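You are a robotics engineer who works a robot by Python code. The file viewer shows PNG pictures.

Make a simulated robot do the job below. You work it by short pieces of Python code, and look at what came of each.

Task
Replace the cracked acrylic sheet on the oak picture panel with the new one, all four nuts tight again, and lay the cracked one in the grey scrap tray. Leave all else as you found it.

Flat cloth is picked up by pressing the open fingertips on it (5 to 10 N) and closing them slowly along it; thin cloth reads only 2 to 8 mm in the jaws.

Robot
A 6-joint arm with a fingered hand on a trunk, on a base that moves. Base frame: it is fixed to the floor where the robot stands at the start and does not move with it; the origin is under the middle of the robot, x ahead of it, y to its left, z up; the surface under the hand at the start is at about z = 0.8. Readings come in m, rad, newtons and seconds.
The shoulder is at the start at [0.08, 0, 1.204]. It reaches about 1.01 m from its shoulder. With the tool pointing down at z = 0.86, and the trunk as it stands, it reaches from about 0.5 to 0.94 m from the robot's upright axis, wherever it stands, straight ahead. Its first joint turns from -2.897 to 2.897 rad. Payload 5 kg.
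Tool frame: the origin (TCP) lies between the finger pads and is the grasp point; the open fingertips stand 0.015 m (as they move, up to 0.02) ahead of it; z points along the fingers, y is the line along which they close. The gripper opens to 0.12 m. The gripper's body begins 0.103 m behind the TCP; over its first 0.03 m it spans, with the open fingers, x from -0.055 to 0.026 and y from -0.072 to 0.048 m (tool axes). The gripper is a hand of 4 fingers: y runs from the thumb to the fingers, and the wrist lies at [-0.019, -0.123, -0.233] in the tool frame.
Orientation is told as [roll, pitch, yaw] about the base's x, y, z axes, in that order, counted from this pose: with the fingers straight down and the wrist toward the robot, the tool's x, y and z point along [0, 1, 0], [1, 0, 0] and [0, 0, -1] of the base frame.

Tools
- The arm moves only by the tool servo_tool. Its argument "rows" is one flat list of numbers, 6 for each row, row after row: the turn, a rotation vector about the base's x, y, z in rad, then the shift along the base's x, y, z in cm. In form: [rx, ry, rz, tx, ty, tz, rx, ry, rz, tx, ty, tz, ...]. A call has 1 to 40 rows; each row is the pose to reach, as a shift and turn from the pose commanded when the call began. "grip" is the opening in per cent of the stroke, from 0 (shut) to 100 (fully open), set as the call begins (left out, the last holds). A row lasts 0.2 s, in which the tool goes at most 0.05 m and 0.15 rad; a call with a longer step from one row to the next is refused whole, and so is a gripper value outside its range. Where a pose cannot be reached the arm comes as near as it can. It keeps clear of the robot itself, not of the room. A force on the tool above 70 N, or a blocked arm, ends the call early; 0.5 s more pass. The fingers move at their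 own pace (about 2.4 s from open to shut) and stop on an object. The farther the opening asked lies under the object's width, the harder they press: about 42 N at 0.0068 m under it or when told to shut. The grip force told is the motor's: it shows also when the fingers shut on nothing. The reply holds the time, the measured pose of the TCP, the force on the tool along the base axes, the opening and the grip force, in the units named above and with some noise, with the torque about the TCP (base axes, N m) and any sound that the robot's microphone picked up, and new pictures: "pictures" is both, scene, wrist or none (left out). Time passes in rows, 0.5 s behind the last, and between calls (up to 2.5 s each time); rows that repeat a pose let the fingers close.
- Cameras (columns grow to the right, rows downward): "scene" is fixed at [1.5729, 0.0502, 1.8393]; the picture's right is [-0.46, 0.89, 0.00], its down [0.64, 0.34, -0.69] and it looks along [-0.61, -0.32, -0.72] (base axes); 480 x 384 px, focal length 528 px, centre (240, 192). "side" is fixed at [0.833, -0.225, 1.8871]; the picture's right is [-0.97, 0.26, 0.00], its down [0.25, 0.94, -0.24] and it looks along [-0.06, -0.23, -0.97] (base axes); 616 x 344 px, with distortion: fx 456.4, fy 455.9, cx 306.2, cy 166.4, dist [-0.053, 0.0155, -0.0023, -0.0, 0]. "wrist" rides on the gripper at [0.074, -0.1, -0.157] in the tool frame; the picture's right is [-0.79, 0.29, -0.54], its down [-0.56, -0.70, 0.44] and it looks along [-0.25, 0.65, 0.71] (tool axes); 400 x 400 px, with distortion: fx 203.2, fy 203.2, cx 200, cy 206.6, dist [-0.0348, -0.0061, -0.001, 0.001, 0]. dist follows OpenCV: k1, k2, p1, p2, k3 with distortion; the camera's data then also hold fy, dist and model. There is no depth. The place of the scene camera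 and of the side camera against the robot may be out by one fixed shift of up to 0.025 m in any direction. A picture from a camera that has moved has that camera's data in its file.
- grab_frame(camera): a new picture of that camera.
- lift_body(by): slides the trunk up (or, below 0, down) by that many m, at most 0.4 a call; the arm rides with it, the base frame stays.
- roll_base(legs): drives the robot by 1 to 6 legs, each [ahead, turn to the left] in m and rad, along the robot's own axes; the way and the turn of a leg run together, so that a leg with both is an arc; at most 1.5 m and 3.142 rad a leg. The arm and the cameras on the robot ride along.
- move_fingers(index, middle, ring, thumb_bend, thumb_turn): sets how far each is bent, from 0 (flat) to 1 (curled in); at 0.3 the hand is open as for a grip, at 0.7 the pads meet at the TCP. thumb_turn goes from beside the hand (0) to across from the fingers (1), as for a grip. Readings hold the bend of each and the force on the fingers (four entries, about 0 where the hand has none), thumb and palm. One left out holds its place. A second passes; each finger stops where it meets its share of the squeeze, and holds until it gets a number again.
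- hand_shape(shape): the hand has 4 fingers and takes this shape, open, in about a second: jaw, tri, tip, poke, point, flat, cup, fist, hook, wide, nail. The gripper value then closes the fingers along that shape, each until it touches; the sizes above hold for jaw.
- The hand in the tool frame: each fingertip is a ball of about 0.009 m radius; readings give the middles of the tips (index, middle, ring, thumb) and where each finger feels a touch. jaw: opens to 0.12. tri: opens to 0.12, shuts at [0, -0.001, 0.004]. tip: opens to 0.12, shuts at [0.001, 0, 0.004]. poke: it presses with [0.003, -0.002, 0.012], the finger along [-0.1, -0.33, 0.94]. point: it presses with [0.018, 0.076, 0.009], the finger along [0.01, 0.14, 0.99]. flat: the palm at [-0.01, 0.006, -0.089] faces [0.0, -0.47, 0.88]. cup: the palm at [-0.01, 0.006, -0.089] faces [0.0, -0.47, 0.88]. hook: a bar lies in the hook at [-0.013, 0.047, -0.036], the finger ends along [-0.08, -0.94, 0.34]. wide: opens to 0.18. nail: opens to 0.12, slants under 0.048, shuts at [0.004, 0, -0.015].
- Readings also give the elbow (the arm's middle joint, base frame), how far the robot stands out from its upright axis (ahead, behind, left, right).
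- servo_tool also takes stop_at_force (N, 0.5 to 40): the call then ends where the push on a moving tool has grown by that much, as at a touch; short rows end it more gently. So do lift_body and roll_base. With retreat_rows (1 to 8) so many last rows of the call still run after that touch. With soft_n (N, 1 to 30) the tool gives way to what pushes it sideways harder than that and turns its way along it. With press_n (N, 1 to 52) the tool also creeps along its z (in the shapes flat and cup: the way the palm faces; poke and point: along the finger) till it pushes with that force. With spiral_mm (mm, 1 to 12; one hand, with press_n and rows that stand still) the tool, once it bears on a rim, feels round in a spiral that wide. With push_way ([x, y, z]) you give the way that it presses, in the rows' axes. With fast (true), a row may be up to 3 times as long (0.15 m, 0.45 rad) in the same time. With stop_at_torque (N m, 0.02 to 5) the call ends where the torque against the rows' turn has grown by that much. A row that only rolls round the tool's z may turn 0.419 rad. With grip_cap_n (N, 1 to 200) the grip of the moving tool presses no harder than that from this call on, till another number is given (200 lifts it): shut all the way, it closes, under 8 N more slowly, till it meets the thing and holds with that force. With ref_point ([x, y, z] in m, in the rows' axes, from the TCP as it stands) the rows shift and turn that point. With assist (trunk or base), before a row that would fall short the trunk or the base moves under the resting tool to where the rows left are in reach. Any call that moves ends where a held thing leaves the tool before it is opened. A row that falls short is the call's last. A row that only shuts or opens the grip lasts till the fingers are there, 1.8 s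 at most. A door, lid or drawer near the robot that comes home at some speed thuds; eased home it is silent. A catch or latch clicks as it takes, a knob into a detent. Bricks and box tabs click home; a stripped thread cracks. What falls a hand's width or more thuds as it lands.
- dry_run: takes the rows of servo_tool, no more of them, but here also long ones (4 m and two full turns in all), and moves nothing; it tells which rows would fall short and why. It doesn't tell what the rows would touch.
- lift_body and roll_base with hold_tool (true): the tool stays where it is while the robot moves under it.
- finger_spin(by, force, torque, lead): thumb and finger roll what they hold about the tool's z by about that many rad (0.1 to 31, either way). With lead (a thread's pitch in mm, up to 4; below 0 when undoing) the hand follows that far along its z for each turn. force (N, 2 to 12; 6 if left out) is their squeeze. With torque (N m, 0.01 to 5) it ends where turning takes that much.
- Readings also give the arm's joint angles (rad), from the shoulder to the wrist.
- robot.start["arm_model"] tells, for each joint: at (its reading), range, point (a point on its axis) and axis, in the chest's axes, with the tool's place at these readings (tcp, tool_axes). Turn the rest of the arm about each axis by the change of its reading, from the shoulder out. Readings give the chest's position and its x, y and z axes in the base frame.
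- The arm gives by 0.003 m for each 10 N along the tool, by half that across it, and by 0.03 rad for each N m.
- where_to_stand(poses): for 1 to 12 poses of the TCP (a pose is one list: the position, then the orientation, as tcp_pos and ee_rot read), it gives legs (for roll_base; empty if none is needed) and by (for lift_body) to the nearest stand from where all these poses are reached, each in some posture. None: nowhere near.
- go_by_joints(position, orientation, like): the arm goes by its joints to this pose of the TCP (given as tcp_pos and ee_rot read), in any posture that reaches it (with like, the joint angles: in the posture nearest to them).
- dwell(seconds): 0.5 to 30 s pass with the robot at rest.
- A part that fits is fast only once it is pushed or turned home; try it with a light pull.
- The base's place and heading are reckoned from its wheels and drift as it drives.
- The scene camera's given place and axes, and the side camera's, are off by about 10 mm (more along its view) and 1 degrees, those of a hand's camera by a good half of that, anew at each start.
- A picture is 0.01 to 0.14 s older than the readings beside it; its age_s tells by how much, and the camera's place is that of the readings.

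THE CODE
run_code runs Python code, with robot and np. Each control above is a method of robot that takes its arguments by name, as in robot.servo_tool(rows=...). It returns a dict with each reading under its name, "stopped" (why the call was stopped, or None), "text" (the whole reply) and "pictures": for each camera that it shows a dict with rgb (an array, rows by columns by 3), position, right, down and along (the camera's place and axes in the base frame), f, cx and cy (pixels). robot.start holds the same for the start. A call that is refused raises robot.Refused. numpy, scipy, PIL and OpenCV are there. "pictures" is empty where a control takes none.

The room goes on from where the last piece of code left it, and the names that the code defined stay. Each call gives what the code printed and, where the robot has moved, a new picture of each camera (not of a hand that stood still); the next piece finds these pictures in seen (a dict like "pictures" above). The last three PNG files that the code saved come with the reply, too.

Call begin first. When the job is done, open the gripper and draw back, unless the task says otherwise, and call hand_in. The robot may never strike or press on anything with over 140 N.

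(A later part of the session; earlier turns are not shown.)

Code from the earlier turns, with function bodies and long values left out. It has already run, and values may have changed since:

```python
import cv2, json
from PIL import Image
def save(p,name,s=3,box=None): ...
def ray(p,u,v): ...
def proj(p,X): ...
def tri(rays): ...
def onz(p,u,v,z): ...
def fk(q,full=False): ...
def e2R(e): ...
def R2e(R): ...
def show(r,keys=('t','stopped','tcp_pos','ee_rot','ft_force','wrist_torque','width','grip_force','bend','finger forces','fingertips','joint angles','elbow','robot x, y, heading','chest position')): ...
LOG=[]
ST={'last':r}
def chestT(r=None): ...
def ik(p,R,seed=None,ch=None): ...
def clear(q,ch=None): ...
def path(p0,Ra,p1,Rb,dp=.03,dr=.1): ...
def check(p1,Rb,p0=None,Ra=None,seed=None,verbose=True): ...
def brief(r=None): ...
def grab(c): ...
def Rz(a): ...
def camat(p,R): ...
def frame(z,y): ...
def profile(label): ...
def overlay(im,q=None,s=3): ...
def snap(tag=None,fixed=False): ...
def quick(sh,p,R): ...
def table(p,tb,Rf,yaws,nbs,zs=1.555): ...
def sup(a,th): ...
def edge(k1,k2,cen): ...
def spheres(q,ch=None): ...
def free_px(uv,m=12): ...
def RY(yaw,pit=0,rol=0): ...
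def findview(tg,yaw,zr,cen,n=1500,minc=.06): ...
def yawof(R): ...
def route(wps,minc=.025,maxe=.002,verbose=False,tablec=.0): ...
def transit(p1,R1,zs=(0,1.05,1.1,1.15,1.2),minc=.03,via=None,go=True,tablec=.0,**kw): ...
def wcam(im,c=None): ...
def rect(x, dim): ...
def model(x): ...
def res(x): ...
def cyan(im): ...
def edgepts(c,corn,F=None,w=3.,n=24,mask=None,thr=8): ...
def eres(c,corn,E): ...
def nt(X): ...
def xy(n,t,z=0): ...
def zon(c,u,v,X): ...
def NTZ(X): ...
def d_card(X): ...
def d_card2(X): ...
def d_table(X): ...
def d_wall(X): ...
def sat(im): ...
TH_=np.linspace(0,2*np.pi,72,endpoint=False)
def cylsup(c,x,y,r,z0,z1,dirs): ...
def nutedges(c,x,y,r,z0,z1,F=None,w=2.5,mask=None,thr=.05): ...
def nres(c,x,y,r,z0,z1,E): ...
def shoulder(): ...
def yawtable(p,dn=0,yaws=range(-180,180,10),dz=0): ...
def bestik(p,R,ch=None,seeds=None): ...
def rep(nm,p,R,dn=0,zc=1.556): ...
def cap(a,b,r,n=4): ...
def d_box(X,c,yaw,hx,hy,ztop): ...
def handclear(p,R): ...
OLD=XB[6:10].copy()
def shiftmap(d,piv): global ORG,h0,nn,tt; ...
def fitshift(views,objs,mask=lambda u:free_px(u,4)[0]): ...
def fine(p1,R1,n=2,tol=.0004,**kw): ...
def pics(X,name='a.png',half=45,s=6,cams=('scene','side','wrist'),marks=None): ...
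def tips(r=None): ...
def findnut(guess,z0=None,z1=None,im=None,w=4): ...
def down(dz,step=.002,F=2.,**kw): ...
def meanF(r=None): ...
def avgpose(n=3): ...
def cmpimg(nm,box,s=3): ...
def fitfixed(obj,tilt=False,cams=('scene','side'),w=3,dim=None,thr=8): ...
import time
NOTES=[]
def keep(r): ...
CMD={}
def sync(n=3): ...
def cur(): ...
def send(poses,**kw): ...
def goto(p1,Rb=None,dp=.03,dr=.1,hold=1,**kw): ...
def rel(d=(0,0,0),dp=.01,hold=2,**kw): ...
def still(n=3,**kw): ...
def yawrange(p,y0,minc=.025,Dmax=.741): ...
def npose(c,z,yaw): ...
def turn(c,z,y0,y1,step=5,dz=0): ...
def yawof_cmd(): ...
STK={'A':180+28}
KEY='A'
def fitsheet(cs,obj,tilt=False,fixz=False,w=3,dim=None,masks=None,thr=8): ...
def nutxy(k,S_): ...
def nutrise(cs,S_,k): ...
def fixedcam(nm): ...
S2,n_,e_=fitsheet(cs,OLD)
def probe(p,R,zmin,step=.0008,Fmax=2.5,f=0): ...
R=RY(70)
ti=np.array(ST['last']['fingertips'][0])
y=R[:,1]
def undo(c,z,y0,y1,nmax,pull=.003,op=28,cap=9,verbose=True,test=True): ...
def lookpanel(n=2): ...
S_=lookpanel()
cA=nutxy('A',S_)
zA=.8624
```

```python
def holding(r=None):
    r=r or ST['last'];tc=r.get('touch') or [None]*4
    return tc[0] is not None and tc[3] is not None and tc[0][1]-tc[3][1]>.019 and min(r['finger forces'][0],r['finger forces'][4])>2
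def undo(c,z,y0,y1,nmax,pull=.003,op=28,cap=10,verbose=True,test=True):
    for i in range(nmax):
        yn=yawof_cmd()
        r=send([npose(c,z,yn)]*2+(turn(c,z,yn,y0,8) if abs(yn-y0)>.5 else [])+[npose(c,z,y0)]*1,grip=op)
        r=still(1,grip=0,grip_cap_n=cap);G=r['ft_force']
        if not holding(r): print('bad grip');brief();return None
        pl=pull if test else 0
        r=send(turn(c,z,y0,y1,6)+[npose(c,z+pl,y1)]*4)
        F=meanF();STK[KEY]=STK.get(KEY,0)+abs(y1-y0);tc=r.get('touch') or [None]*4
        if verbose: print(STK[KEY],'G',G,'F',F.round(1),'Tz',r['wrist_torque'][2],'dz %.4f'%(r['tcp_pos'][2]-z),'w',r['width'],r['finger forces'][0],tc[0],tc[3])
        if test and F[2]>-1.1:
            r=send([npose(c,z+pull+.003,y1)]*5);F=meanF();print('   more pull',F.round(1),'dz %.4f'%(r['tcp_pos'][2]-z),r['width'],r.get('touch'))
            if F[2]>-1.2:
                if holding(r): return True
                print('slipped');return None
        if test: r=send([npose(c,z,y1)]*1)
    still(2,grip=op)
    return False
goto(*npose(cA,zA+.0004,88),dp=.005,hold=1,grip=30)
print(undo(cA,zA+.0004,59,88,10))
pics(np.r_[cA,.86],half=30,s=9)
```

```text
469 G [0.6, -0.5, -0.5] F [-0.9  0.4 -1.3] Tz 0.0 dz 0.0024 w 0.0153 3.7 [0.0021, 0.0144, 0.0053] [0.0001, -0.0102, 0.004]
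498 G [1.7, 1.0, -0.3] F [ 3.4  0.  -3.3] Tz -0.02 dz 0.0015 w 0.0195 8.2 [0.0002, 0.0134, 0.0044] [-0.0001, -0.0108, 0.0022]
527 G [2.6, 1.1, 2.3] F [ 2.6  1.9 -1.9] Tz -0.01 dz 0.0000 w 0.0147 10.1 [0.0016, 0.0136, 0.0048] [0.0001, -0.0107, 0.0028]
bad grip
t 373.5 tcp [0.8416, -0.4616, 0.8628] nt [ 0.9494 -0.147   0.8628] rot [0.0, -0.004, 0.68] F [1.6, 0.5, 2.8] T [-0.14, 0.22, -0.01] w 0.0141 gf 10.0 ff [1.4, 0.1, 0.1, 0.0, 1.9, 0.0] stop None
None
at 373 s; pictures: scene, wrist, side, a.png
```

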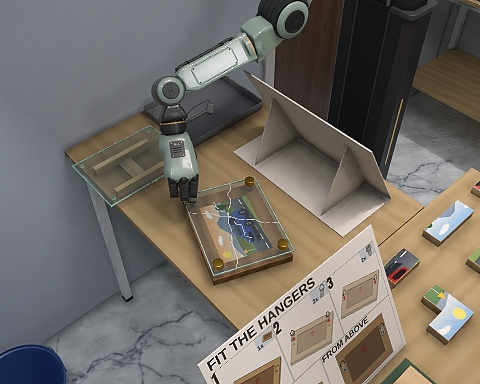

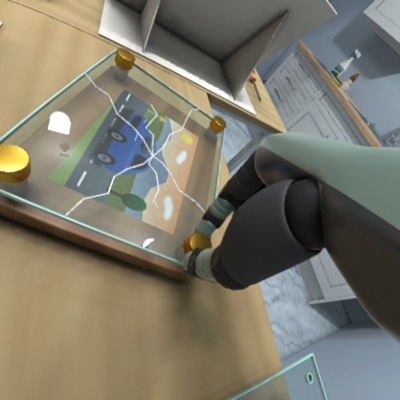

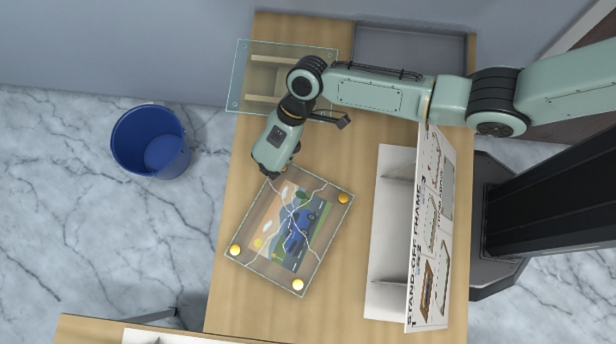

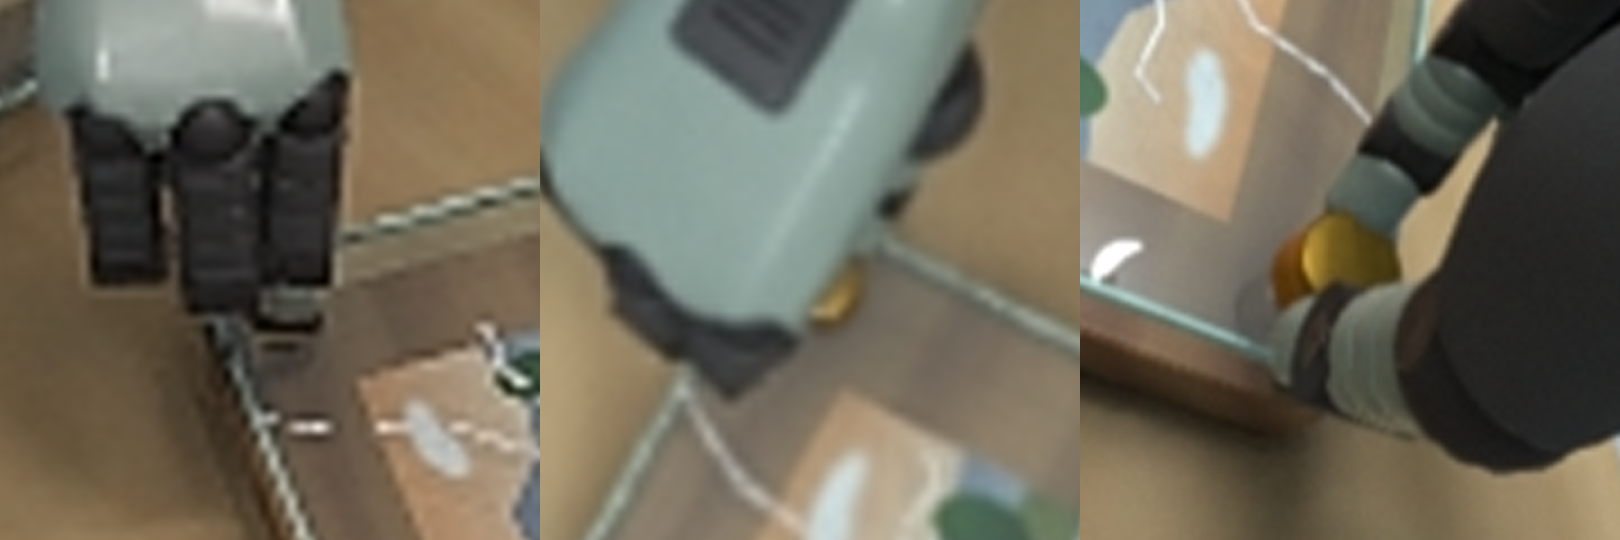

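```python
def holding(r=None):
    r=r or ST['last'];tc=r.get('touch') or [None]*4
    return tc[0] is not None and tc[3] is not None and tc[0][1]-tc[3][1]>.018 and r['grip_force']>2
print(undo(cA,zA+.0008,59,88,10,cap=6))
pics(np.r_[cA,.86],half=30,s=9)
```

```text
556 G [1.4, -0.4, 2.2] F [ 2.2 -0.1 -2.5] Tz -0.03 dz 0.0007 w 0.0191 5.1 [0.0014, 0.014, 0.0051] [0.0004, -0.0099, 0.0043]
585 G [1.7, 0.7, 0.6] F [-0.   1.9 -1.8] Tz 0.01 dz 0.0010 w 0.0133 6.1 [0.0003, 0.0132, 0.0048] [0.0001, -0.0111, 0.0032]
614 G [2.5, 1.0, 1.6] F [ 3.2  1.7 -2.1] Tz -0.02 dz 0.0007 w 0.0157 6.6 [0.0007, 0.0128, 0.0051] [-0.0002, -0.0115, 0.0029]
643 G [1.2, -0.4, -0.6] F [ 0.4  1.2 -0.3] Tz 0.02 dz 0.0010 w 0.0182 2.3 [0.001, 0.0135, 0.0054] [0.0005, -0.0102, 0.0032]
   more pull [ 0.2  1.6 -0.3] dz 0.0061 0.0181 [[0.0014, 0.0131, 0.0055], None, None, [0.0, -0.0102, 0.0053]]
True
at 400 s; pictures: scene, wrist, side, a.png
```

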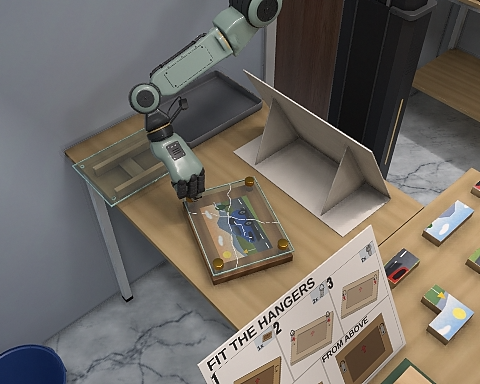

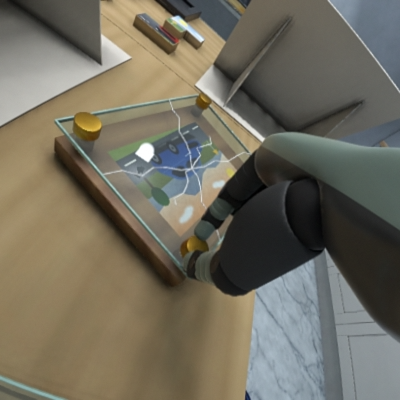

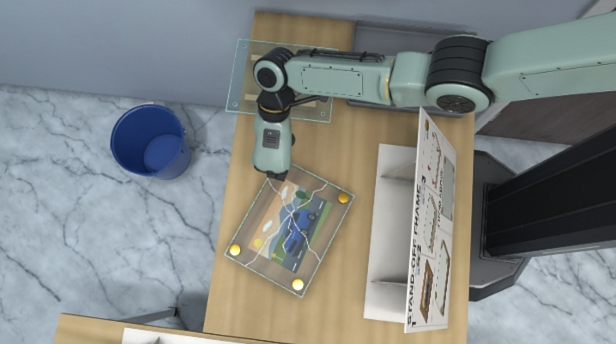

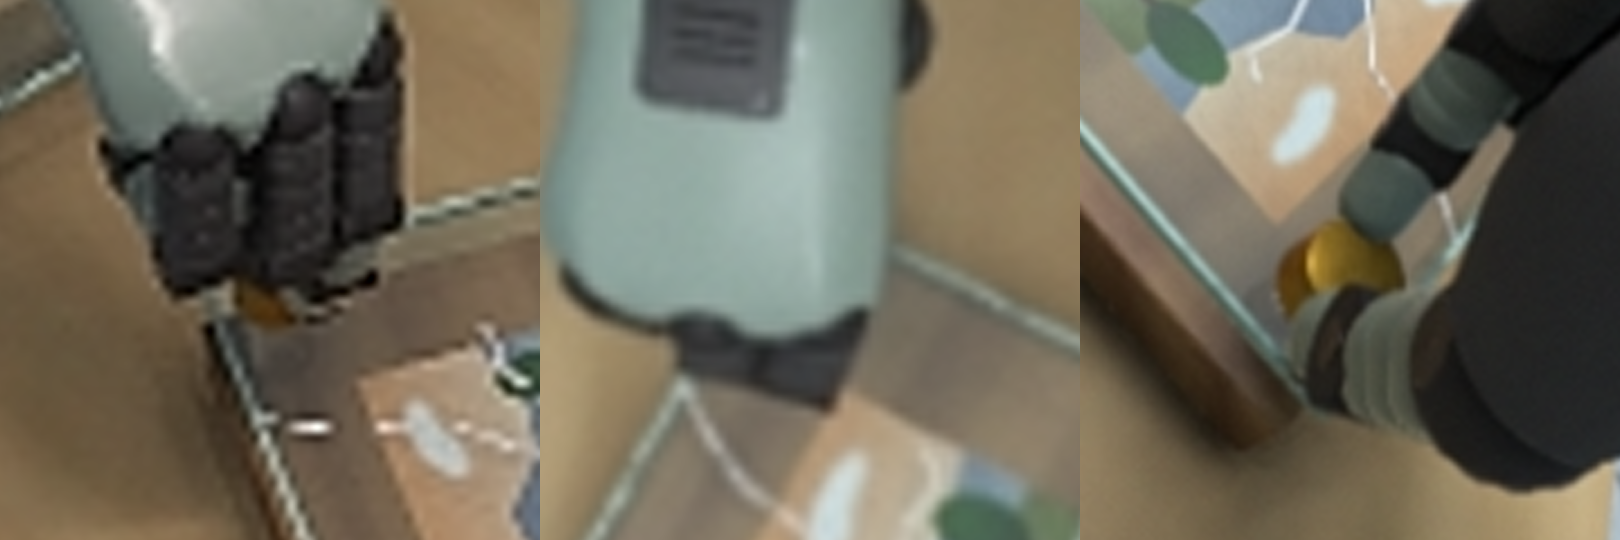

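```python
def wristzoom(c0,nutz=None,half=32,s=8,label=''):
    im=grab('wrist');c=wcam(im);u=proj(c,np.r_[c0[:2],CMD['p'][2]-.004])[0]
    A=np.array([[s,0,(half-u[0])*s],[0,s,(half-u[1])*s]]);t=cv2.warpAffine(np.ascontiguousarray(im['rgb']),A,(2*half*s,)*2,flags=cv2.INTER_CUBIC)
    t=np.clip(255*(t/255.)**.7,0,255).astype(np.uint8)
    for T in tips()[[0,3]]:
        m=A@np.r_[proj(c,T)[0],1];rr=.009/np.linalg.norm(T-c['position'])*c['f']*s;cv2.circle(t,(int(m[0]),int(m[1])),int(rr),(255,0,0),1)
    if nutz is not None:
        for z in nutz:
            U=proj(c,np.c_[c0[0]+.012*np.cos(TH_),c0[1]+.012*np.sin(TH_),np.full(72,z)]);cv2.polylines(t,[(np.c_[U,np.ones(72)]@A.T).astype(np.int32)],True,(0,0,255),1)
    cv2.putText(t,label,(5,20),0,.6,(255,255,255),1);return t
still(2,grip=30);goto(*npose(cA,.8635,75),dp=.004,hold=3)
c=wcam(grab('wrist'));S_,_,_=fitsheet([c],OLD);print(S_,nutxy('A',S_),nutrise([c],S_,'A'))
tl=[wristzoom(cA,(.852,.864),label='open')]
def line(r): 
    tc=r.get('touch') or [None]*4;print(r['t'],'F',meanF(r).round(1),'w',r['width'],'gf',r['grip_force'],'ff',r['finger forces'][0],r['finger forces'][4],r['fingertips'][0],r['fingertips'][3],tc[0],tc[3])
for cap_ in [2,4,8,14,25]:
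    line(still(2,grip=0,grip_cap_n=cap_));line(keep(robot.dwell(seconds=1.5)));tl.append(wristzoom(cA,(.852,.864),label='cap %d'%cap_))
still(2,grip=30)
Image.fromarray(np.vstack([np.hstack(tl[:3]),np.hstack(tl[3:])])).save('a.png')
```

```text
[ 0.8541 -0.3236  0.8477  0.8536] [ 0.842  -0.4592] 0.61
405.1 F [ 0.  -0.3 -0.1] w 0.0218 gf 2.4 ff 1.0 1.6 [0.0011, 0.0208, 0.0061] [-0.0004, -0.0192, 0.004] [0.0016, 0.0151, 0.0045] [0.0015, -0.0099, 0.0031]
406.6 F [-0.3 -0.6 -0. ] w 0.0218 gf 2.0 ff 1.0 1.6 [0.0011, 0.0208, 0.0061] [-0.0004, -0.0192, 0.004] [0.0012, 0.0156, 0.0049] [0.0008, -0.0105, 0.0029]
407.2 F [ 0.1 -0.4 -0.3] w 0.0223 gf 4.2 ff 2.7 3.1 [0.0013, 0.0201, 0.0052] [-0.0004, -0.0192, 0.004] [0.0013, 0.0155, 0.0057] [0.0011, -0.0101, 0.0027]
408.7 F [-0.  -0.8  0.3] w 0.0222 gf 3.8 ff 2.8 3.3 [0.0013, 0.0201, 0.0052] [-0.0004, -0.0192, 0.004] [0.0013, 0.0159, 0.0051] [0.001, -0.0104, 0.0027]
409.4 F [ 0.  -0.7  0.2] w 0.0204 gf 7.8 ff 6.0 6.2 [0.0017, 0.0188, 0.0055] [0.0001, -0.0184, 0.0028] [0.0011, 0.0139, 0.0052] [0.0008, -0.0113, 0.0035]
410.9 F [-0.  -0.3  0. ] w 0.0204 gf 7.8 ff 6.1 6.2 [0.0017, 0.0188, 0.0055] [0.0001, -0.0184, 0.0028] [0.0012, 0.014, 0.0048] [0.0011, -0.0113, 0.002]
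411.6 F [ 0.2 -0.1  0. ] w 0.0197 gf 14.2 ff 12.0 12.2 [0.0024, 0.0191, 0.0048] [0.0001, -0.0184, 0.0028] [0.0005, 0.0137, 0.0049] [0.0012, -0.0108, 0.0036]
413.1 F [ 0.5 -0.4 -0.1] w 0.0196 gf 14.0 ff 12.0 12.1 [0.0024, 0.0191, 0.0048] [0.0001, -0.0184, 0.0028] [0.0011, 0.0138, 0.0048] [0.0006, -0.0115, 0.0035]
414.2 F [ 0.7 -1.1  0.1] w 0.0169 gf 13.8 ff 25.4 23.7 [0.0032, 0.0163, 0.0047] [0.002, -0.0184, 0.0039] [0.0017, 0.0137, 0.0041] [0.0008, -0.0098, 0.0043]
415.7 F [ 0.7 -0.6  0.4] w 0.0168 gf 11.1 ff 10.2 10.6 [0.0013, 0.0181, 0.0053] [0.003, -0.0182, 0.0036] [0.0019, 0.0136, 0.0049] [0.0012, -0.0103, 0.0037]
at 418 s; pictures: scene, wrist, side, a.png
```

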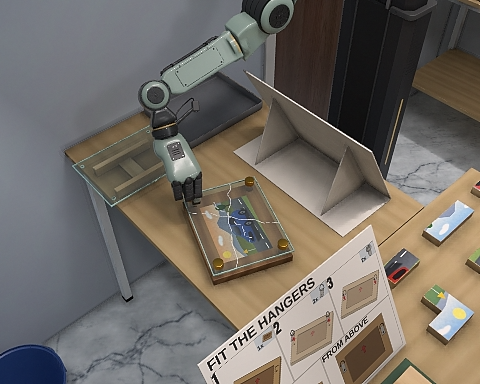

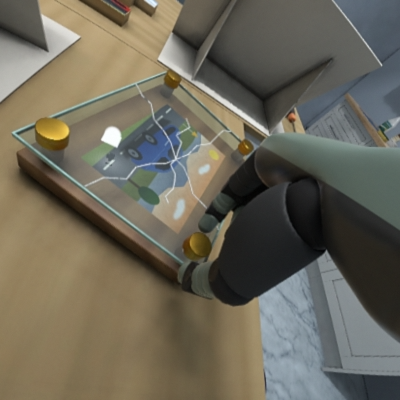

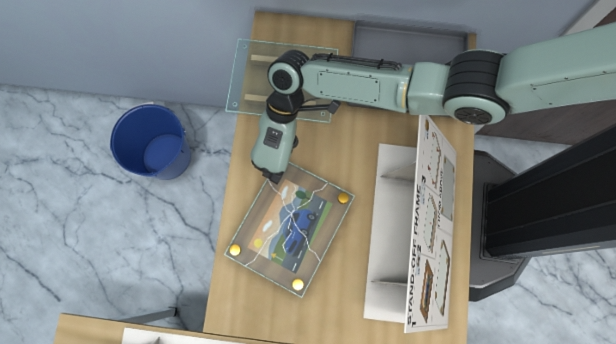

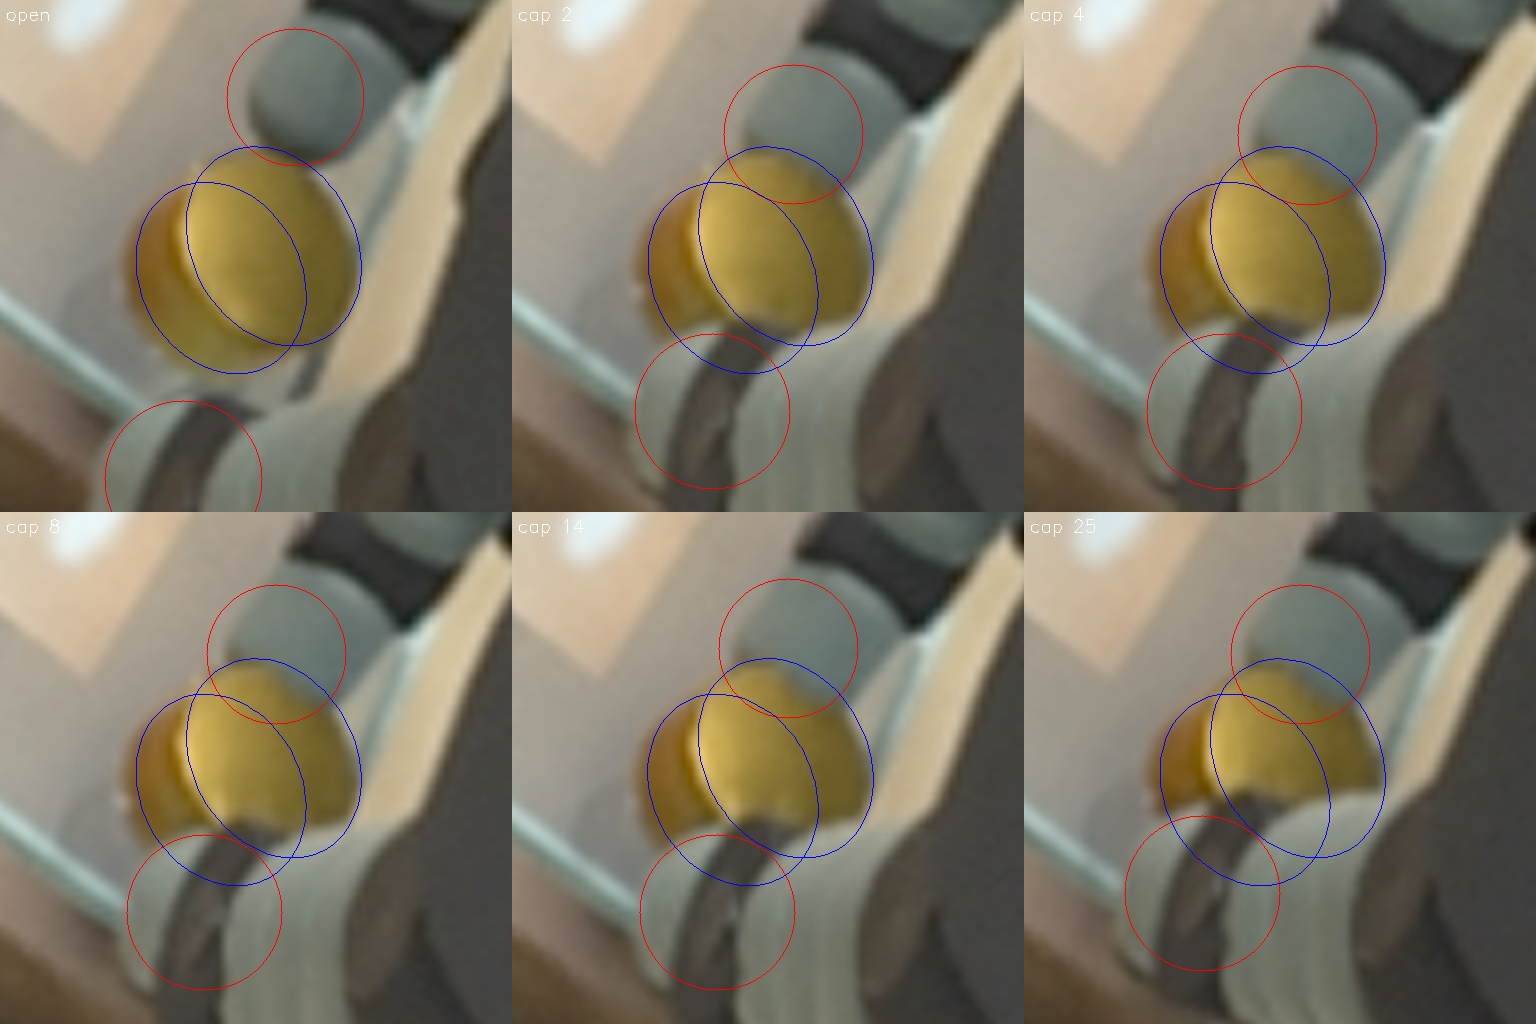

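```python
rel([0,0,.018],grip=34);R=RY(70);goto(CMD['p'],R,hold=3);ti=np.array(ST['last']['fingertips'][0])
print('nut',probe(np.r_[cA,.8595+.009+.007]-R@ti,R,.868))
goto(*npose(cA,.89,60));goto(*npose(cA,.863,60),dp=.005,hold=3,grip=30);print(meanF())
line(still(2,grip=0,grip_cap_n=14))
r=send(turn(cA,.863,60,88,4),stop_at_torque=.08);print(r['text'])
still(2,grip=30);sync();print(CMD['p'],yawof_cmd())
```

```text
nut (np.float64(0.8629), [(np.float64(0.8794), np.float64(-0.24), np.float64(0.8731)), (np.float64(0.8786), np.float64(0.78), np.float64(0.8721)), (np.float64(0.8778), np.float64(2.28), np.float64(0.872)), (np.float64(0.877), np.float64(3.1), np.float64(0.8719))])
[ 0.39 -0.19  1.69]
431.0 F [1.6 0.5 2.2] w 0.0181 gf 14.6 ff 15.8 11.5 [0.0011, 0.0166, 0.0054] [0.0003, -0.0188, 0.0026] [0.0023, 0.0139, 0.0072] [0.0, -0.0125, 0.0035]
t: 432.8
tcp_pos: [0.8434, -0.4612, 0.8627]
ee_rot: [-0.004, -0.005, 1.181]
ft_force: [2.5, 2.2, 0.8]
wrist_torque: [0.04, -0.03, -0.03]
width: 0.0175
grip_force: 14.1
shape: tip
bend: [0.63, 1.0, 1.0, 0.64, 1.0]
finger forces: [15.3, 0.0, 0.0, 0.0, 11.8, 0.1]
fingertips: [[0.0011, 0.0166, 0.0054], [-0.0109, -0.002, -0.069], [-0.0335, -0.0042, -0.0777], [0.0003, -0.0188, 0.0026]]
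touch: [[0.0017, 0.0129, 0.0039], -, -, [0.0008, -0.0115, 0.0028]]
joint angles: [0.133, 0.649, 0.0, 0.534, 0.668, -1.332, -1.908]
elbow: [0.5496, -0.4375, 1.2572]
joints allow a turn about the tool's z of: [3.316, 0.0]
trunk travel left (down, up): [-0.839, 0.001]
robot x, y, heading: [0.2355, -0.2678, -0.372]
stands out: [0.703, 0.296, 0.338, 0.338]
chest position: [0.2351, -0.2715, 1.5591]
chest axes: [[0.9299, -0.3679, -0.0004], [0.3679, 0.9299, -0.0004], [0.0005, 0.0002, 1.0]]
[ 0.8424 -0.4616  0.8611] 87.57228839582584
at 436 s; pictures: scene, wrist, side
```

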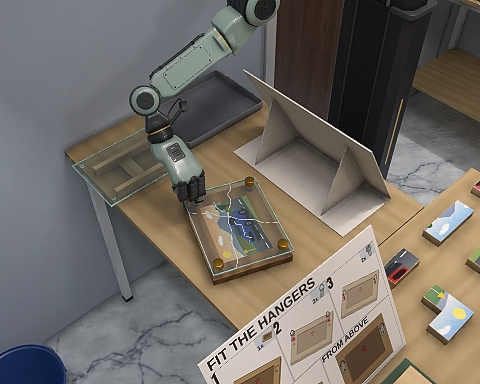

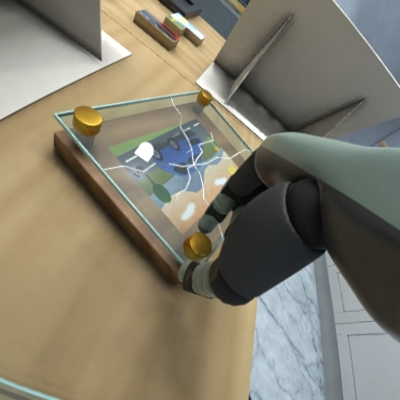

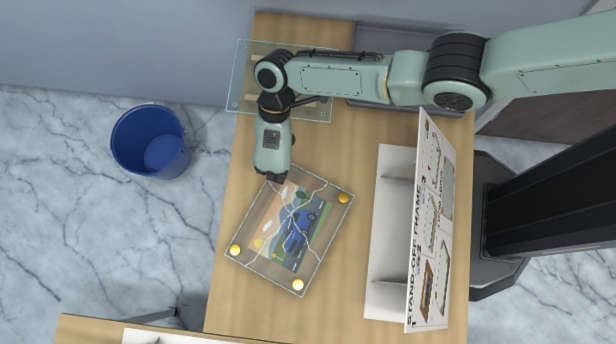

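```python
CEN={}
def undo(k,z,y0,y1,nmax,pull=.003,op=29,cap=8,test=True):
    for i in range(nmax):
        c=CEN[k];yn=yawof_cmd();yn+=360*round((y0-yn)/360)
        r=send([npose(c,z,yn)]*2+(turn(c,z,yn,y0,8) if abs(yn-y0)>.5 else [])+[npose(c,z,y0)]*1,grip=op)
        r=still(1,grip=0,grip_cap_n=cap);G=np.array(r['ft_force'])
        if not holding(r): print('bad grip');brief();return None
        pl=pull if test else 0
        r=send(turn(c,z,y0,y1,6)+[npose(c,z+pl,y1)]*4)
        F=meanF();STK[k]=STK.get(k,0)+abs(y1-y0);tc=r.get('touch') or [None]*4
        print(STK[k],'G',G,'F',F.round(1),'Tz',r['wrist_torque'][2],'dz %.4f'%(r['tcp_pos'][2]-z),'w',r['width'],r['finger forces'][0],c)
        if NOTES and NOTES[-1][0]>r['t']-6 and 'leant' in NOTES[-1][1]: return None
        if test and F[2]>-1.1:
            r=send([npose(c,z+pull+.003,y1)]*5);F2=meanF();print('   more pull',F2.round(1),'dz %.4f'%(r['tcp_pos'][2]-z),r['width'],r.get('touch'))
            if F2[2]>-1.2:
                r=send([npose(c,z+pull+.006,y1)]+[npose(c,z+pull+.010,y1)]*4);print('   up',meanF().round(1),r['width'],r.get('touch'))
                if holding(r): return True
                print('   slipped');still(2,grip=op+4);goto(*npose(c,z,y1),dp=.004);continue
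        if test: r=send([npose(c,z,y1)]*1)
        CEN[k]=c+np.clip((F[:2]+G[:2])/2,-2,2)*.00025
    still(2,grip=op)
    return False
STK['A']+=28;CEN['A']=np.array([.843,-.460]);t0=time.time()
print(undo('A',.8632,59,88,14),time.time()-t0)
pics(np.r_[cA,.86],half=30,s=9)
```

```text
700 G [ 2.3  1.3 -0.3] F [ 1.8  1.6 -3.3] Tz -0.01 dz 0.0023 w 0.0184 7.4 [ 0.843 -0.46 ]
729 G [-0.4 -1.   0.1] F [-0.2  0.9 -3.8] Tz -0.01 dz 0.0021 w 0.0214 6.4 [ 0.8435 -0.4596]
758 G [ 0.6 -0.5 -0.6] F [-0.4  1.8 -2.4] Tz -0.01 dz 0.0017 w 0.0213 7.7 [ 0.8434 -0.4597]
787 G [ 0.7 -0.1  0. ] F [-0.   0.4 -4. ] Tz -0.04 dz 0.0026 w 0.0195 7.0 [ 0.8434 -0.4595]
816 G [1.  0.1 0.4] F [ 2.7 -0.4 -3.3] Tz -0.03 dz 0.0012 w 0.0188 6.7 [ 0.8435 -0.4594]
845 G [ 0.1 -1.3 -0.4] F [-0.2  0.3 -3.1] Tz -0.06 dz 0.0009 w 0.0189 5.8 [ 0.844  -0.4595]
874 G [ 0.6  0.5 -0.1] F [ 0.3 -0.1 -3.8] Tz -0.06 dz 0.0018 w 0.0181 6.9 [ 0.844  -0.4596]
903 G [ 0.5 -0.5  0.2] F [ 1.   0.1 -4.2] Tz -0.01 dz 0.0005 w 0.0197 7.1 [ 0.8441 -0.4596]
932 G [ 0.9 -0.5 -0.3] F [ 0.5 -0.6 -3.6] Tz -0.01 dz 0.0019 w 0.0228 6.2 [ 0.8443 -0.4596]
961 G [-0.1 -0.4  0. ] F [-0.2 -2.1 -3.8] Tz 0.0 dz 0.0030 w 0.0193 5.2 [ 0.8444 -0.4597]
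990 G [ 0.5 -1.3  1.1] F [ 2.   0.5 -4.3] Tz -0.01 dz -0.0002 w 0.0202 8.0 [ 0.8444 -0.4601]
1019 G [ 0.3 -1.5  0.2] F [ 0.5  0.3 -3.9] Tz -0.02 dz 0.0015 w 0.0205 7.4 [ 0.8447 -0.4602]
1048 G [2.4 1.9 1.7] F [ 2.5  2.4 -2.2] Tz -0.04 dz 0.0010 w 0.017 8.6 [ 0.8448 -0.4603]
1077 G [ 0.9  0.4 -0.2] F [ 1.2  1.4 -4.4] Tz -0.01 dz 0.0014 w 0.021 6.7 [ 0.8453 -0.4598]
False 179.03654670715332
at 529 s; pictures: scene, wrist, side, a.png
```

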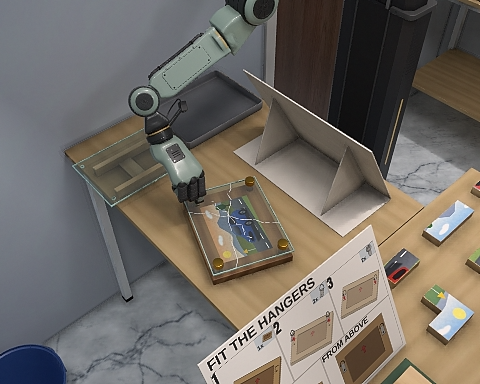

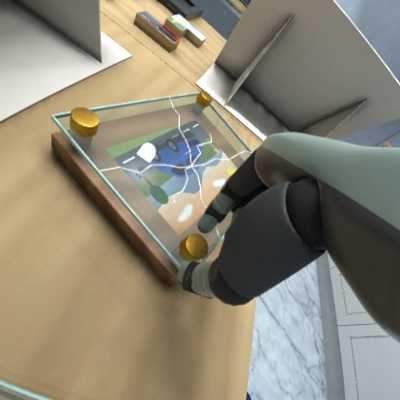

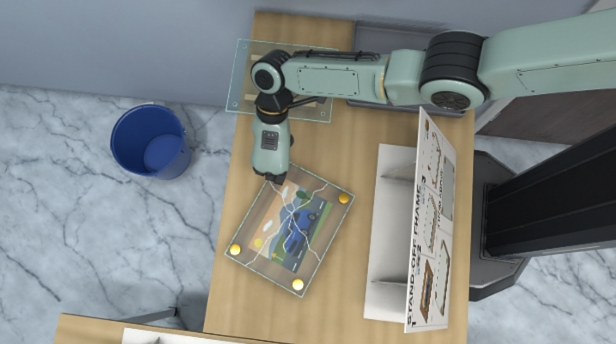

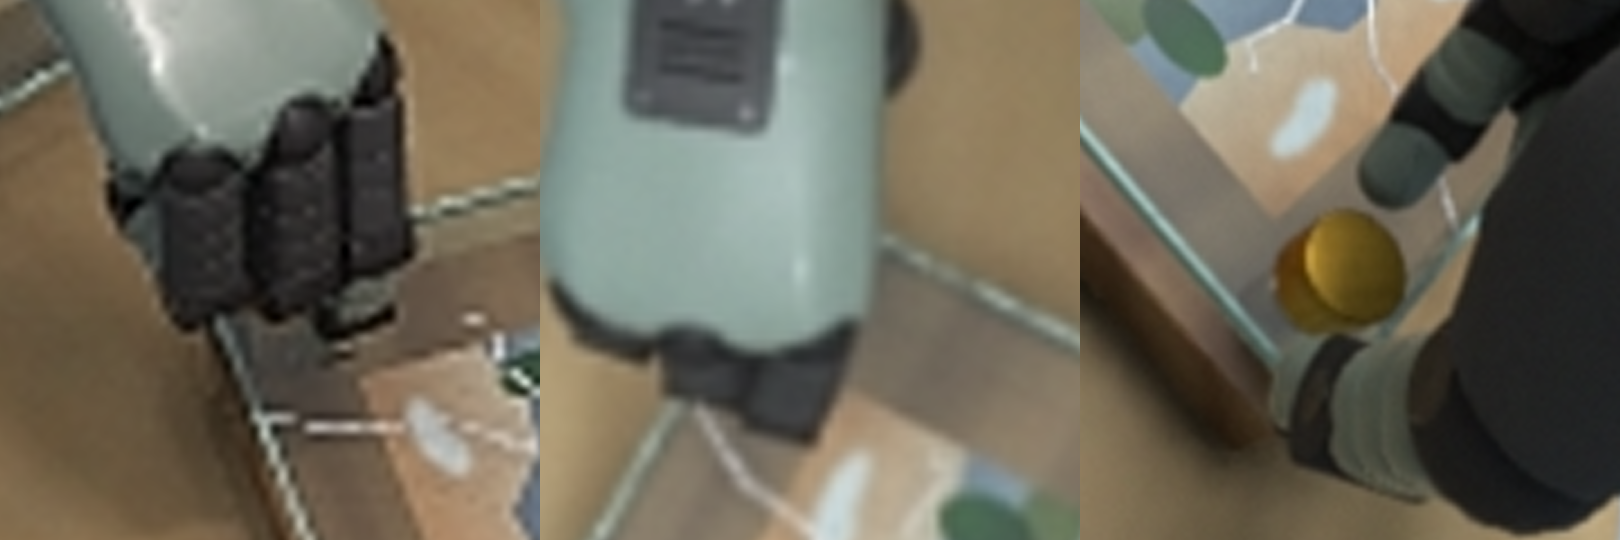

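```python
rel([0,0,.018],grip=34);R=RY(70);goto(CMD['p'],R,hold=3);ti=np.array(ST['last']['fingertips'][0])
c=wcam(grab('wrist'));S_,_,_=fitsheet([c],OLD);print(S_,nutxy('A',S_),nutrise([c],S_,'A'))
S2=fitfixed(OLD)[0];print(S2,nutxy('A',S2),np.array(ST['last']['tcp_pos'])-CMD['p'])
cA=nutxy('A',S_)
print('nut',probe(np.r_[cA,.8595+.009+.011]-R@ti,R,.868))
```

```text
[ 0.8536 -0.3247  0.8478  0.8488] [ 0.8408 -0.4604] 1.27
[ 0.8526 -0.3229  0.8471  0.8464] [ 0.8396 -0.4584] [-0.0012 -0.     -0.0001]
nut (np.float64(0.8653), [(np.float64(0.8781), np.float64(-0.29), np.float64(0.8738)), (np.float64(0.8773), np.float64(1.62), np.float64(0.8735)), (np.float64(0.8765), np.float64(1.66), np.float64(0.8734)), (np.float64(0.8757), np.float64(4.71), np.float64(0.8733))])
at 544 s; pictures: scene, wrist, side
```

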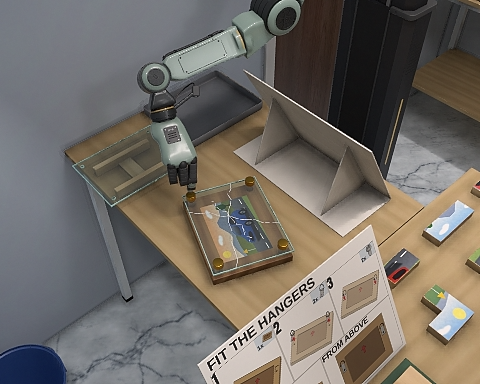

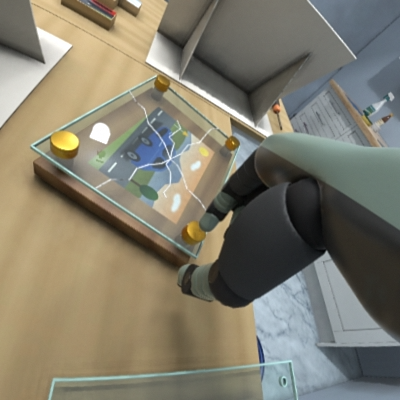

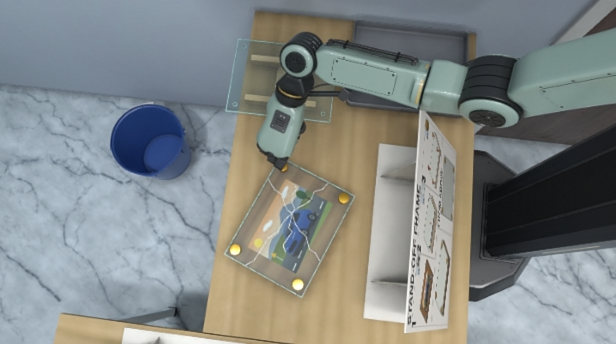

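```python
def relook(k,wr=True):
    global OLD
    S2=fitfixed(OLD)[0];OLD[:]=S2;c=nutxy(k,S2)
    if wr:
        S_,n_,e_=fitsheet([wcam(grab('wrist'))],OLD);c2=nutxy(k,S_)
        print('   look',k,c,c2,n_,e_,'yaw',round(S2[3],4))
        if n_[0]>60 and np.linalg.norm(c2-c)<.005: c=(c+c2)/2
    CEN[k]=c;return c
def undo(k,z,y0,y1,nmax,pull=.003,op=29,cap=8,test=True):
    for i in range(nmax):
        c=CEN[k];yn=yawof_cmd();yn+=360*round((y0-yn)/360)
        r=send([npose(c,z,yn)]*2+(turn(c,z,yn,y0,8) if abs(yn-y0)>.5 else [])+[npose(c,z,y0)]*1,grip=op)
        r=still(1,grip=0,grip_cap_n=cap);G=np.array(r['ft_force'])
        if not holding(r): print('bad grip');brief();return None
        pl=pull if test else 0
        r=send(turn(c,z,y0,y1,6)+[npose(c,z+pl,y1)]*(4 if test else 1))
        F=meanF();STK[k]=STK.get(k,0)+abs(y1-y0);tc=r.get('touch') or [None]*4
        print(STK[k],'G',G,'F',F.round(1),'Tz',r['wrist_torque'][2],'dz %.4f'%(r['tcp_pos'][2]-z),'w',r['width'],r['finger forces'][0],tc[0],tc[3])
        if NOTES and NOTES[-1][0]>r['t']-6 and 'leant' in NOTES[-1][1]: return None
        if test and F[2]>-1.1:
            r=send([npose(c,z+pull+.003,y1)]*5);F2=meanF();print('   more pull',F2.round(1),'dz %.4f'%(r['tcp_pos'][2]-z),r['width'],r.get('touch'))
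            if F2[2]>-1.2:
                r=send([npose(c,z+pull+.006,y1)]+[npose(c,z+pull+.010,y1)]*4);print('   up',meanF().round(1),r['width'],r.get('touch'))
                if holding(r): return True
                print('   slipped');still(2,grip=op+4);goto(*npose(c,z,y1),dp=.004);continue
        if test: r=send([npose(c,z,y1)]*1)
    still(2,grip=op)
    return False
goto(*npose(cA,.89,73),hold=3);relook('A');goto(*npose(CEN['A'],.8635,73),dp=.005,grip=32,hold=2);print(meanF())
print(undo('A',.8635,59,88,14))
pics(np.r_[cA,.86],half=30,s=9)
```

```text
look A [ 0.8396 -0.4584] [ 0.8405 -0.4607] [116] 0.06 yaw 0.8464
[-0.01  0.08  0.16]
1106 G [ 0.9  0.9 -0.2] F [ 0.4  0.2 -3.7] Tz -0.01 dz 0.0009 w 0.0241 5.5 [-0.0005, 0.0132, 0.004] [-0.0001, -0.0116, 0.0035]
1135 G [2.  1.9 0.4] F [-0.   1.  -4.1] Tz -0.03 dz 0.0011 w 0.0169 7.3 [0.0002, 0.0123, 0.0058] [0.0002, -0.0124, 0.0043]
1164 G [1.9 1.1 0.3] F [ 2.4  2.5 -3.9] Tz -0.04 dz 0.0015 w 0.0195 7.8 [0.0009, 0.0134, 0.0051] [-0.0012, -0.0124, 0.0029]
1193 G [1.1 1.4 1.5] F [ 0.5 -0.8 -3.5] Tz -0.04 dz 0.0027 w 0.0197 6.1 [0.0004, 0.0134, 0.005] [-0.0008, -0.0121, 0.0038]
1222 G [ 0.6  0.3 -0.5] F [ 1.   0.1 -0.8] Tz -0.04 dz 0.0017 w 0.0177 6.5 [0.0003, 0.0115, 0.005] [-0.0003, -0.0125, 0.0041]
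   more pull [ 0.3  0.8 -5.7] dz 0.0044 0.0176 [[0.0004, 0.0136, 0.0046], None, None, [-0.0006, -0.0121, 0.0051]]
1251 G [ 1.8  1.4 -0.6] F [ 1.2  1.2 -1.4] Tz -0.01 dz 0.0013 w 0.0172 7.6 [-0.0004, 0.0128, 0.0048] [-0.0007, -0.0118, 0.0034]
1280 G [2.3 2.  0. ] F [ 0.9 -1.  -3.4] Tz -0.04 dz 0.0012 w 0.0188 6.2 [0.0011, 0.0122, 0.0054] [-0.001, -0.0116, 0.0036]
1309 G [ 1.3  1.3 -0.4] F [-0.4  1.  -2.7] Tz 0.0 dz 0.0040 w 0.0206 6.7 [0.0, 0.0123, 0.0044] [-0.0008, -0.0114, 0.0024]
1338 G [ 2.5  2.8 -1.5] F [ 1.7  2.3 -3.9] Tz 0.01 dz 0.0021 w 0.0174 7.5 [-0.0002, 0.0114, 0.0052] [-0.0009, -0.0115, 0.0028]
1367 G [1.1 1.6 1.2] F [ 0.2 -0.1 -3. ] Tz 0.01 dz 0.0006 w 0.021 7.0 [0.0013, 0.0131, 0.005] [0.0007, -0.0113, 0.0024]
1396 G [0.9 0.7 0. ] F [ 1.1 -0.1 -2.2] Tz 0.01 dz 0.0012 w 0.0214 6.4 [0.0004, 0.0133, 0.0047] [-0.001, -0.0119, 0.0038]
1425 G [0.7 0.8 0.8] F [ 0.3 -0.  -3.8] Tz 0.0 dz 0.0017 w 0.0247 5.1 [-0.0008, 0.0134, 0.0047] [-0.0004, -0.0099, 0.0032]
1454 G [1.9 1.3 0.8] F [ 0.6  0.8 -2.8] Tz -0.01 dz 0.0019 w 0.0181 6.7 [0.0008, 0.0125, 0.005] [0.0009, -0.0117, 0.0035]
1483 G [0.2 0.2 0. ] F [-0.2 -1.7 -1.5] Tz -0.03 dz 0.0015 w 0.0196 5.3 [0.0006, 0.0124, 0.0053] [-0.0018, -0.0117, 0.0061]
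False
at 644 s; pictures: scene, wrist, side, a.png
```

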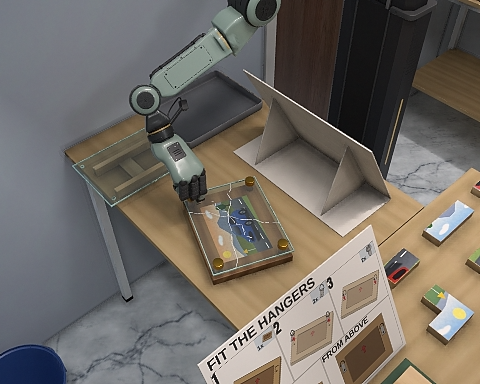

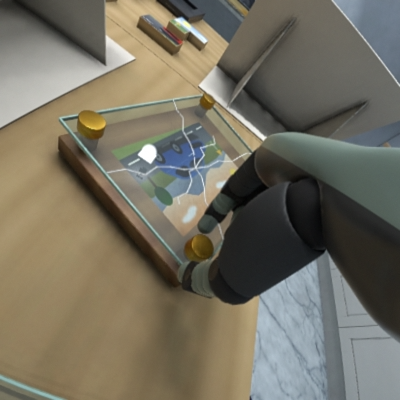

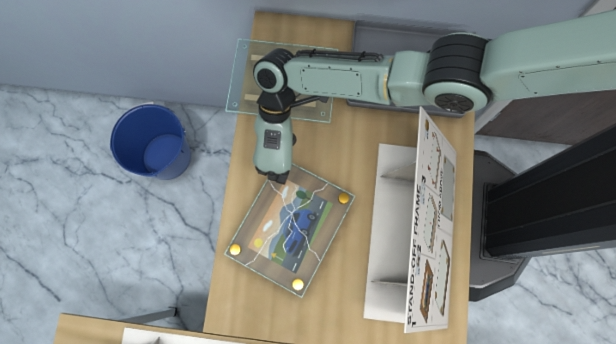

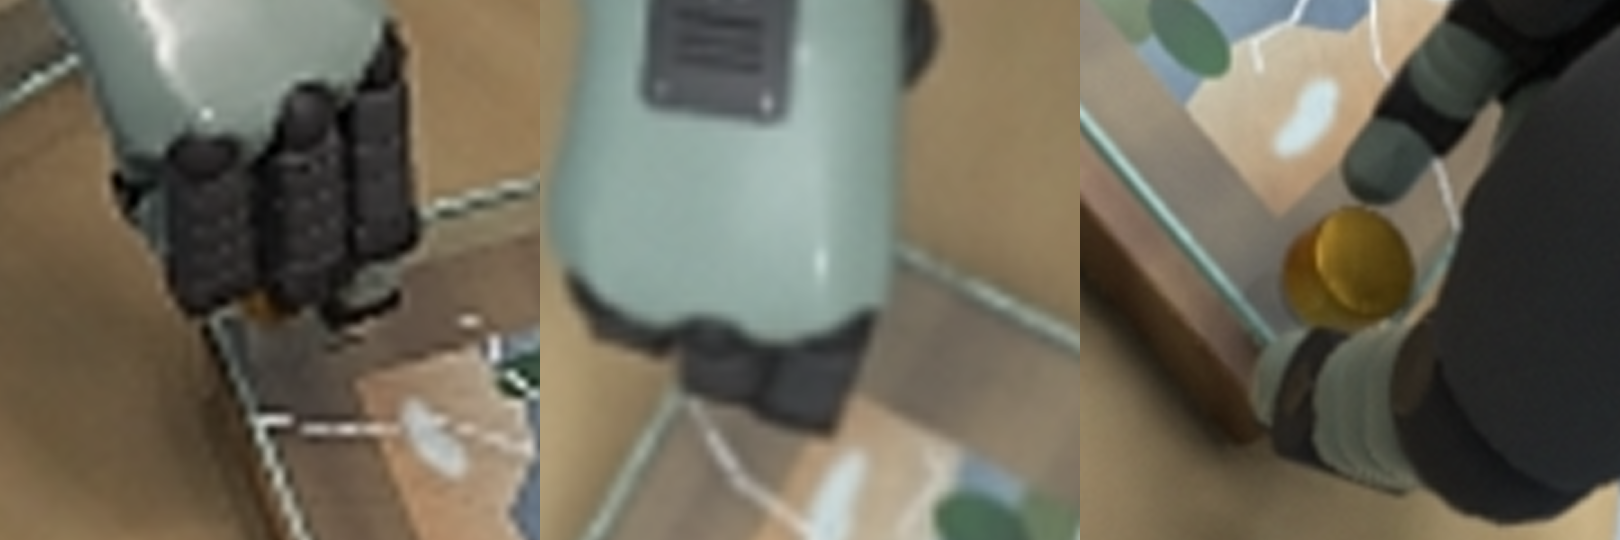

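```python
PO=np.array([.0005,-.0007,0.])
relook('A');t0=time.time()
print(undo('A',.8642,59,88,22),time.time()-t0)
pics(np.r_[cA,.86],half=30,s=9)
```

```text
look A [ 0.8395 -0.4585] [ 0.8414 -0.4584] [104] 0.07 yaw 0.8459
1512 G [-0.9  0.8  0.1] F [-1.4 -0.9 -2.7] Tz -0.03 dz 0.0030 w 0.0196 5.2 [0.0007, 0.011, 0.0052] [-0.0002, -0.0131, 0.0044]
1541 G [0.  0.5 0.1] F [-0.7 -0.5 -0.3] Tz 0.0 dz 0.0041 w 0.0215 6.5 [0.0001, 0.0128, 0.0047] [0.0002, -0.0133, 0.0028]
   more pull [ 0.  -0.1 -0.3] dz 0.0068 0.0215 [[-0.0001, 0.0125, 0.005], None, None, [-0.0004, -0.0123, 0.0033]]
   up [ 0.  -0.1 -0.7] 0.0203 [[-0.0003, 0.0109, 0.0054], None, None, [-0.0026, -0.012, 0.0045]]
True 27.61176872253418
at 659 s; pictures: scene, wrist, side, a.png
```

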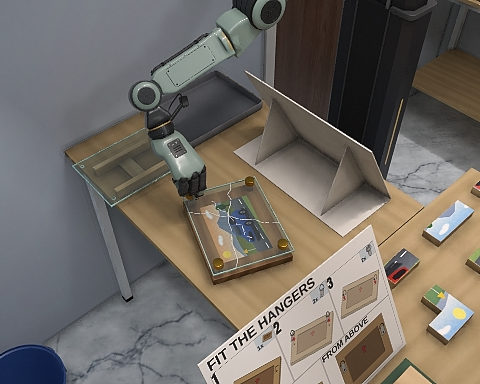

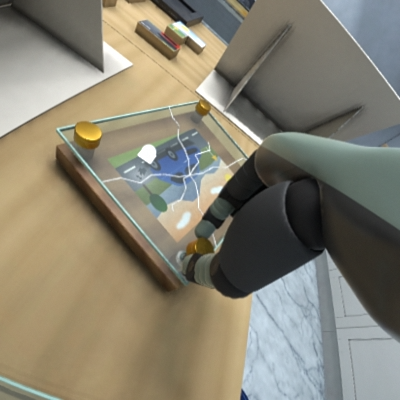

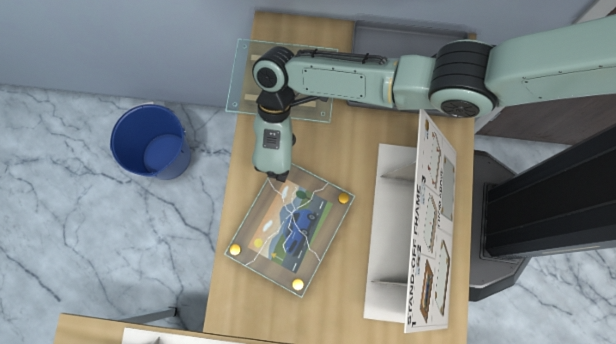

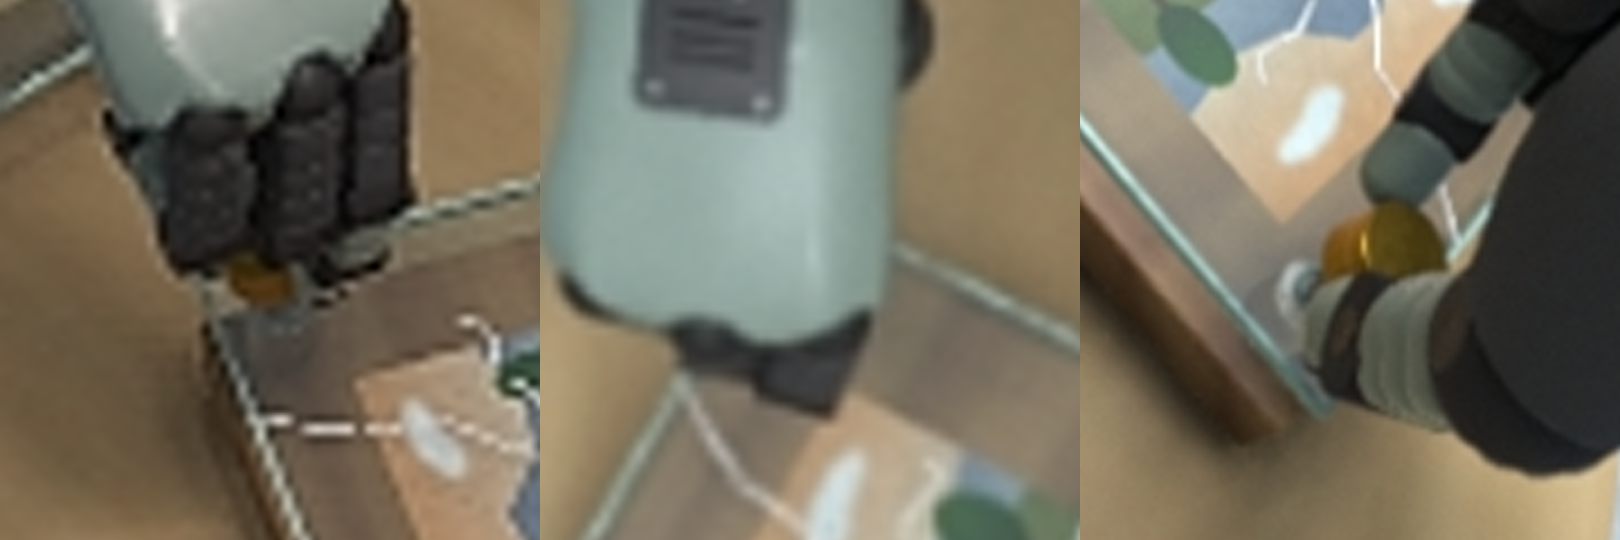

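```python
def fithold(im=None,x0=None,show=False):
    # pose of the nut in the hand: centre (3) and tilt about tool x,y
    c=wcam(im or grab('wrist'));F=sat(c);p=np.array(ST['last']['tcp_pos']);R=e2R(ST['last']['ee_rot']);return c,F,p,R
PARK={'A':(.745,-.258,60),'B':(.787,-.260,60),'D':(.828,-.252,62),'C':(.79,.17,120)}
n_,t_,y_=PARK['A'];pk=xy(n_,t_)
rel([0,0,.02],dp=.008)
tl=[wristzoom(CMD['p'],label='lifted')]
pq,Rq=npose(pk,.90,y_)
ok,w,q=route([(pq,Rq),npose(pk,.815,y_)],minc=.02);print(ok,w,handclear(*npose(pk,.817,y_)))
if ok:
    goto(pq,Rq,dp=.015,dr=.06);goto(*npose(pk,.83,y_),dp=.012,hold=3);line(ST['last']);tl.append(wristzoom(CMD['p'],label='over table'))
Image.fromarray(np.hstack(tl)).save('a.png')
```

```text
False {'card': (0.017, 'palm'), 'card2': (0.37, 'palm'), 'table': (-0.004, 'tip'), 'wall': (0.166, 'wrist')} 0.025674867532258863
at 660 s; pictures: scene, wrist, side, a.png
```

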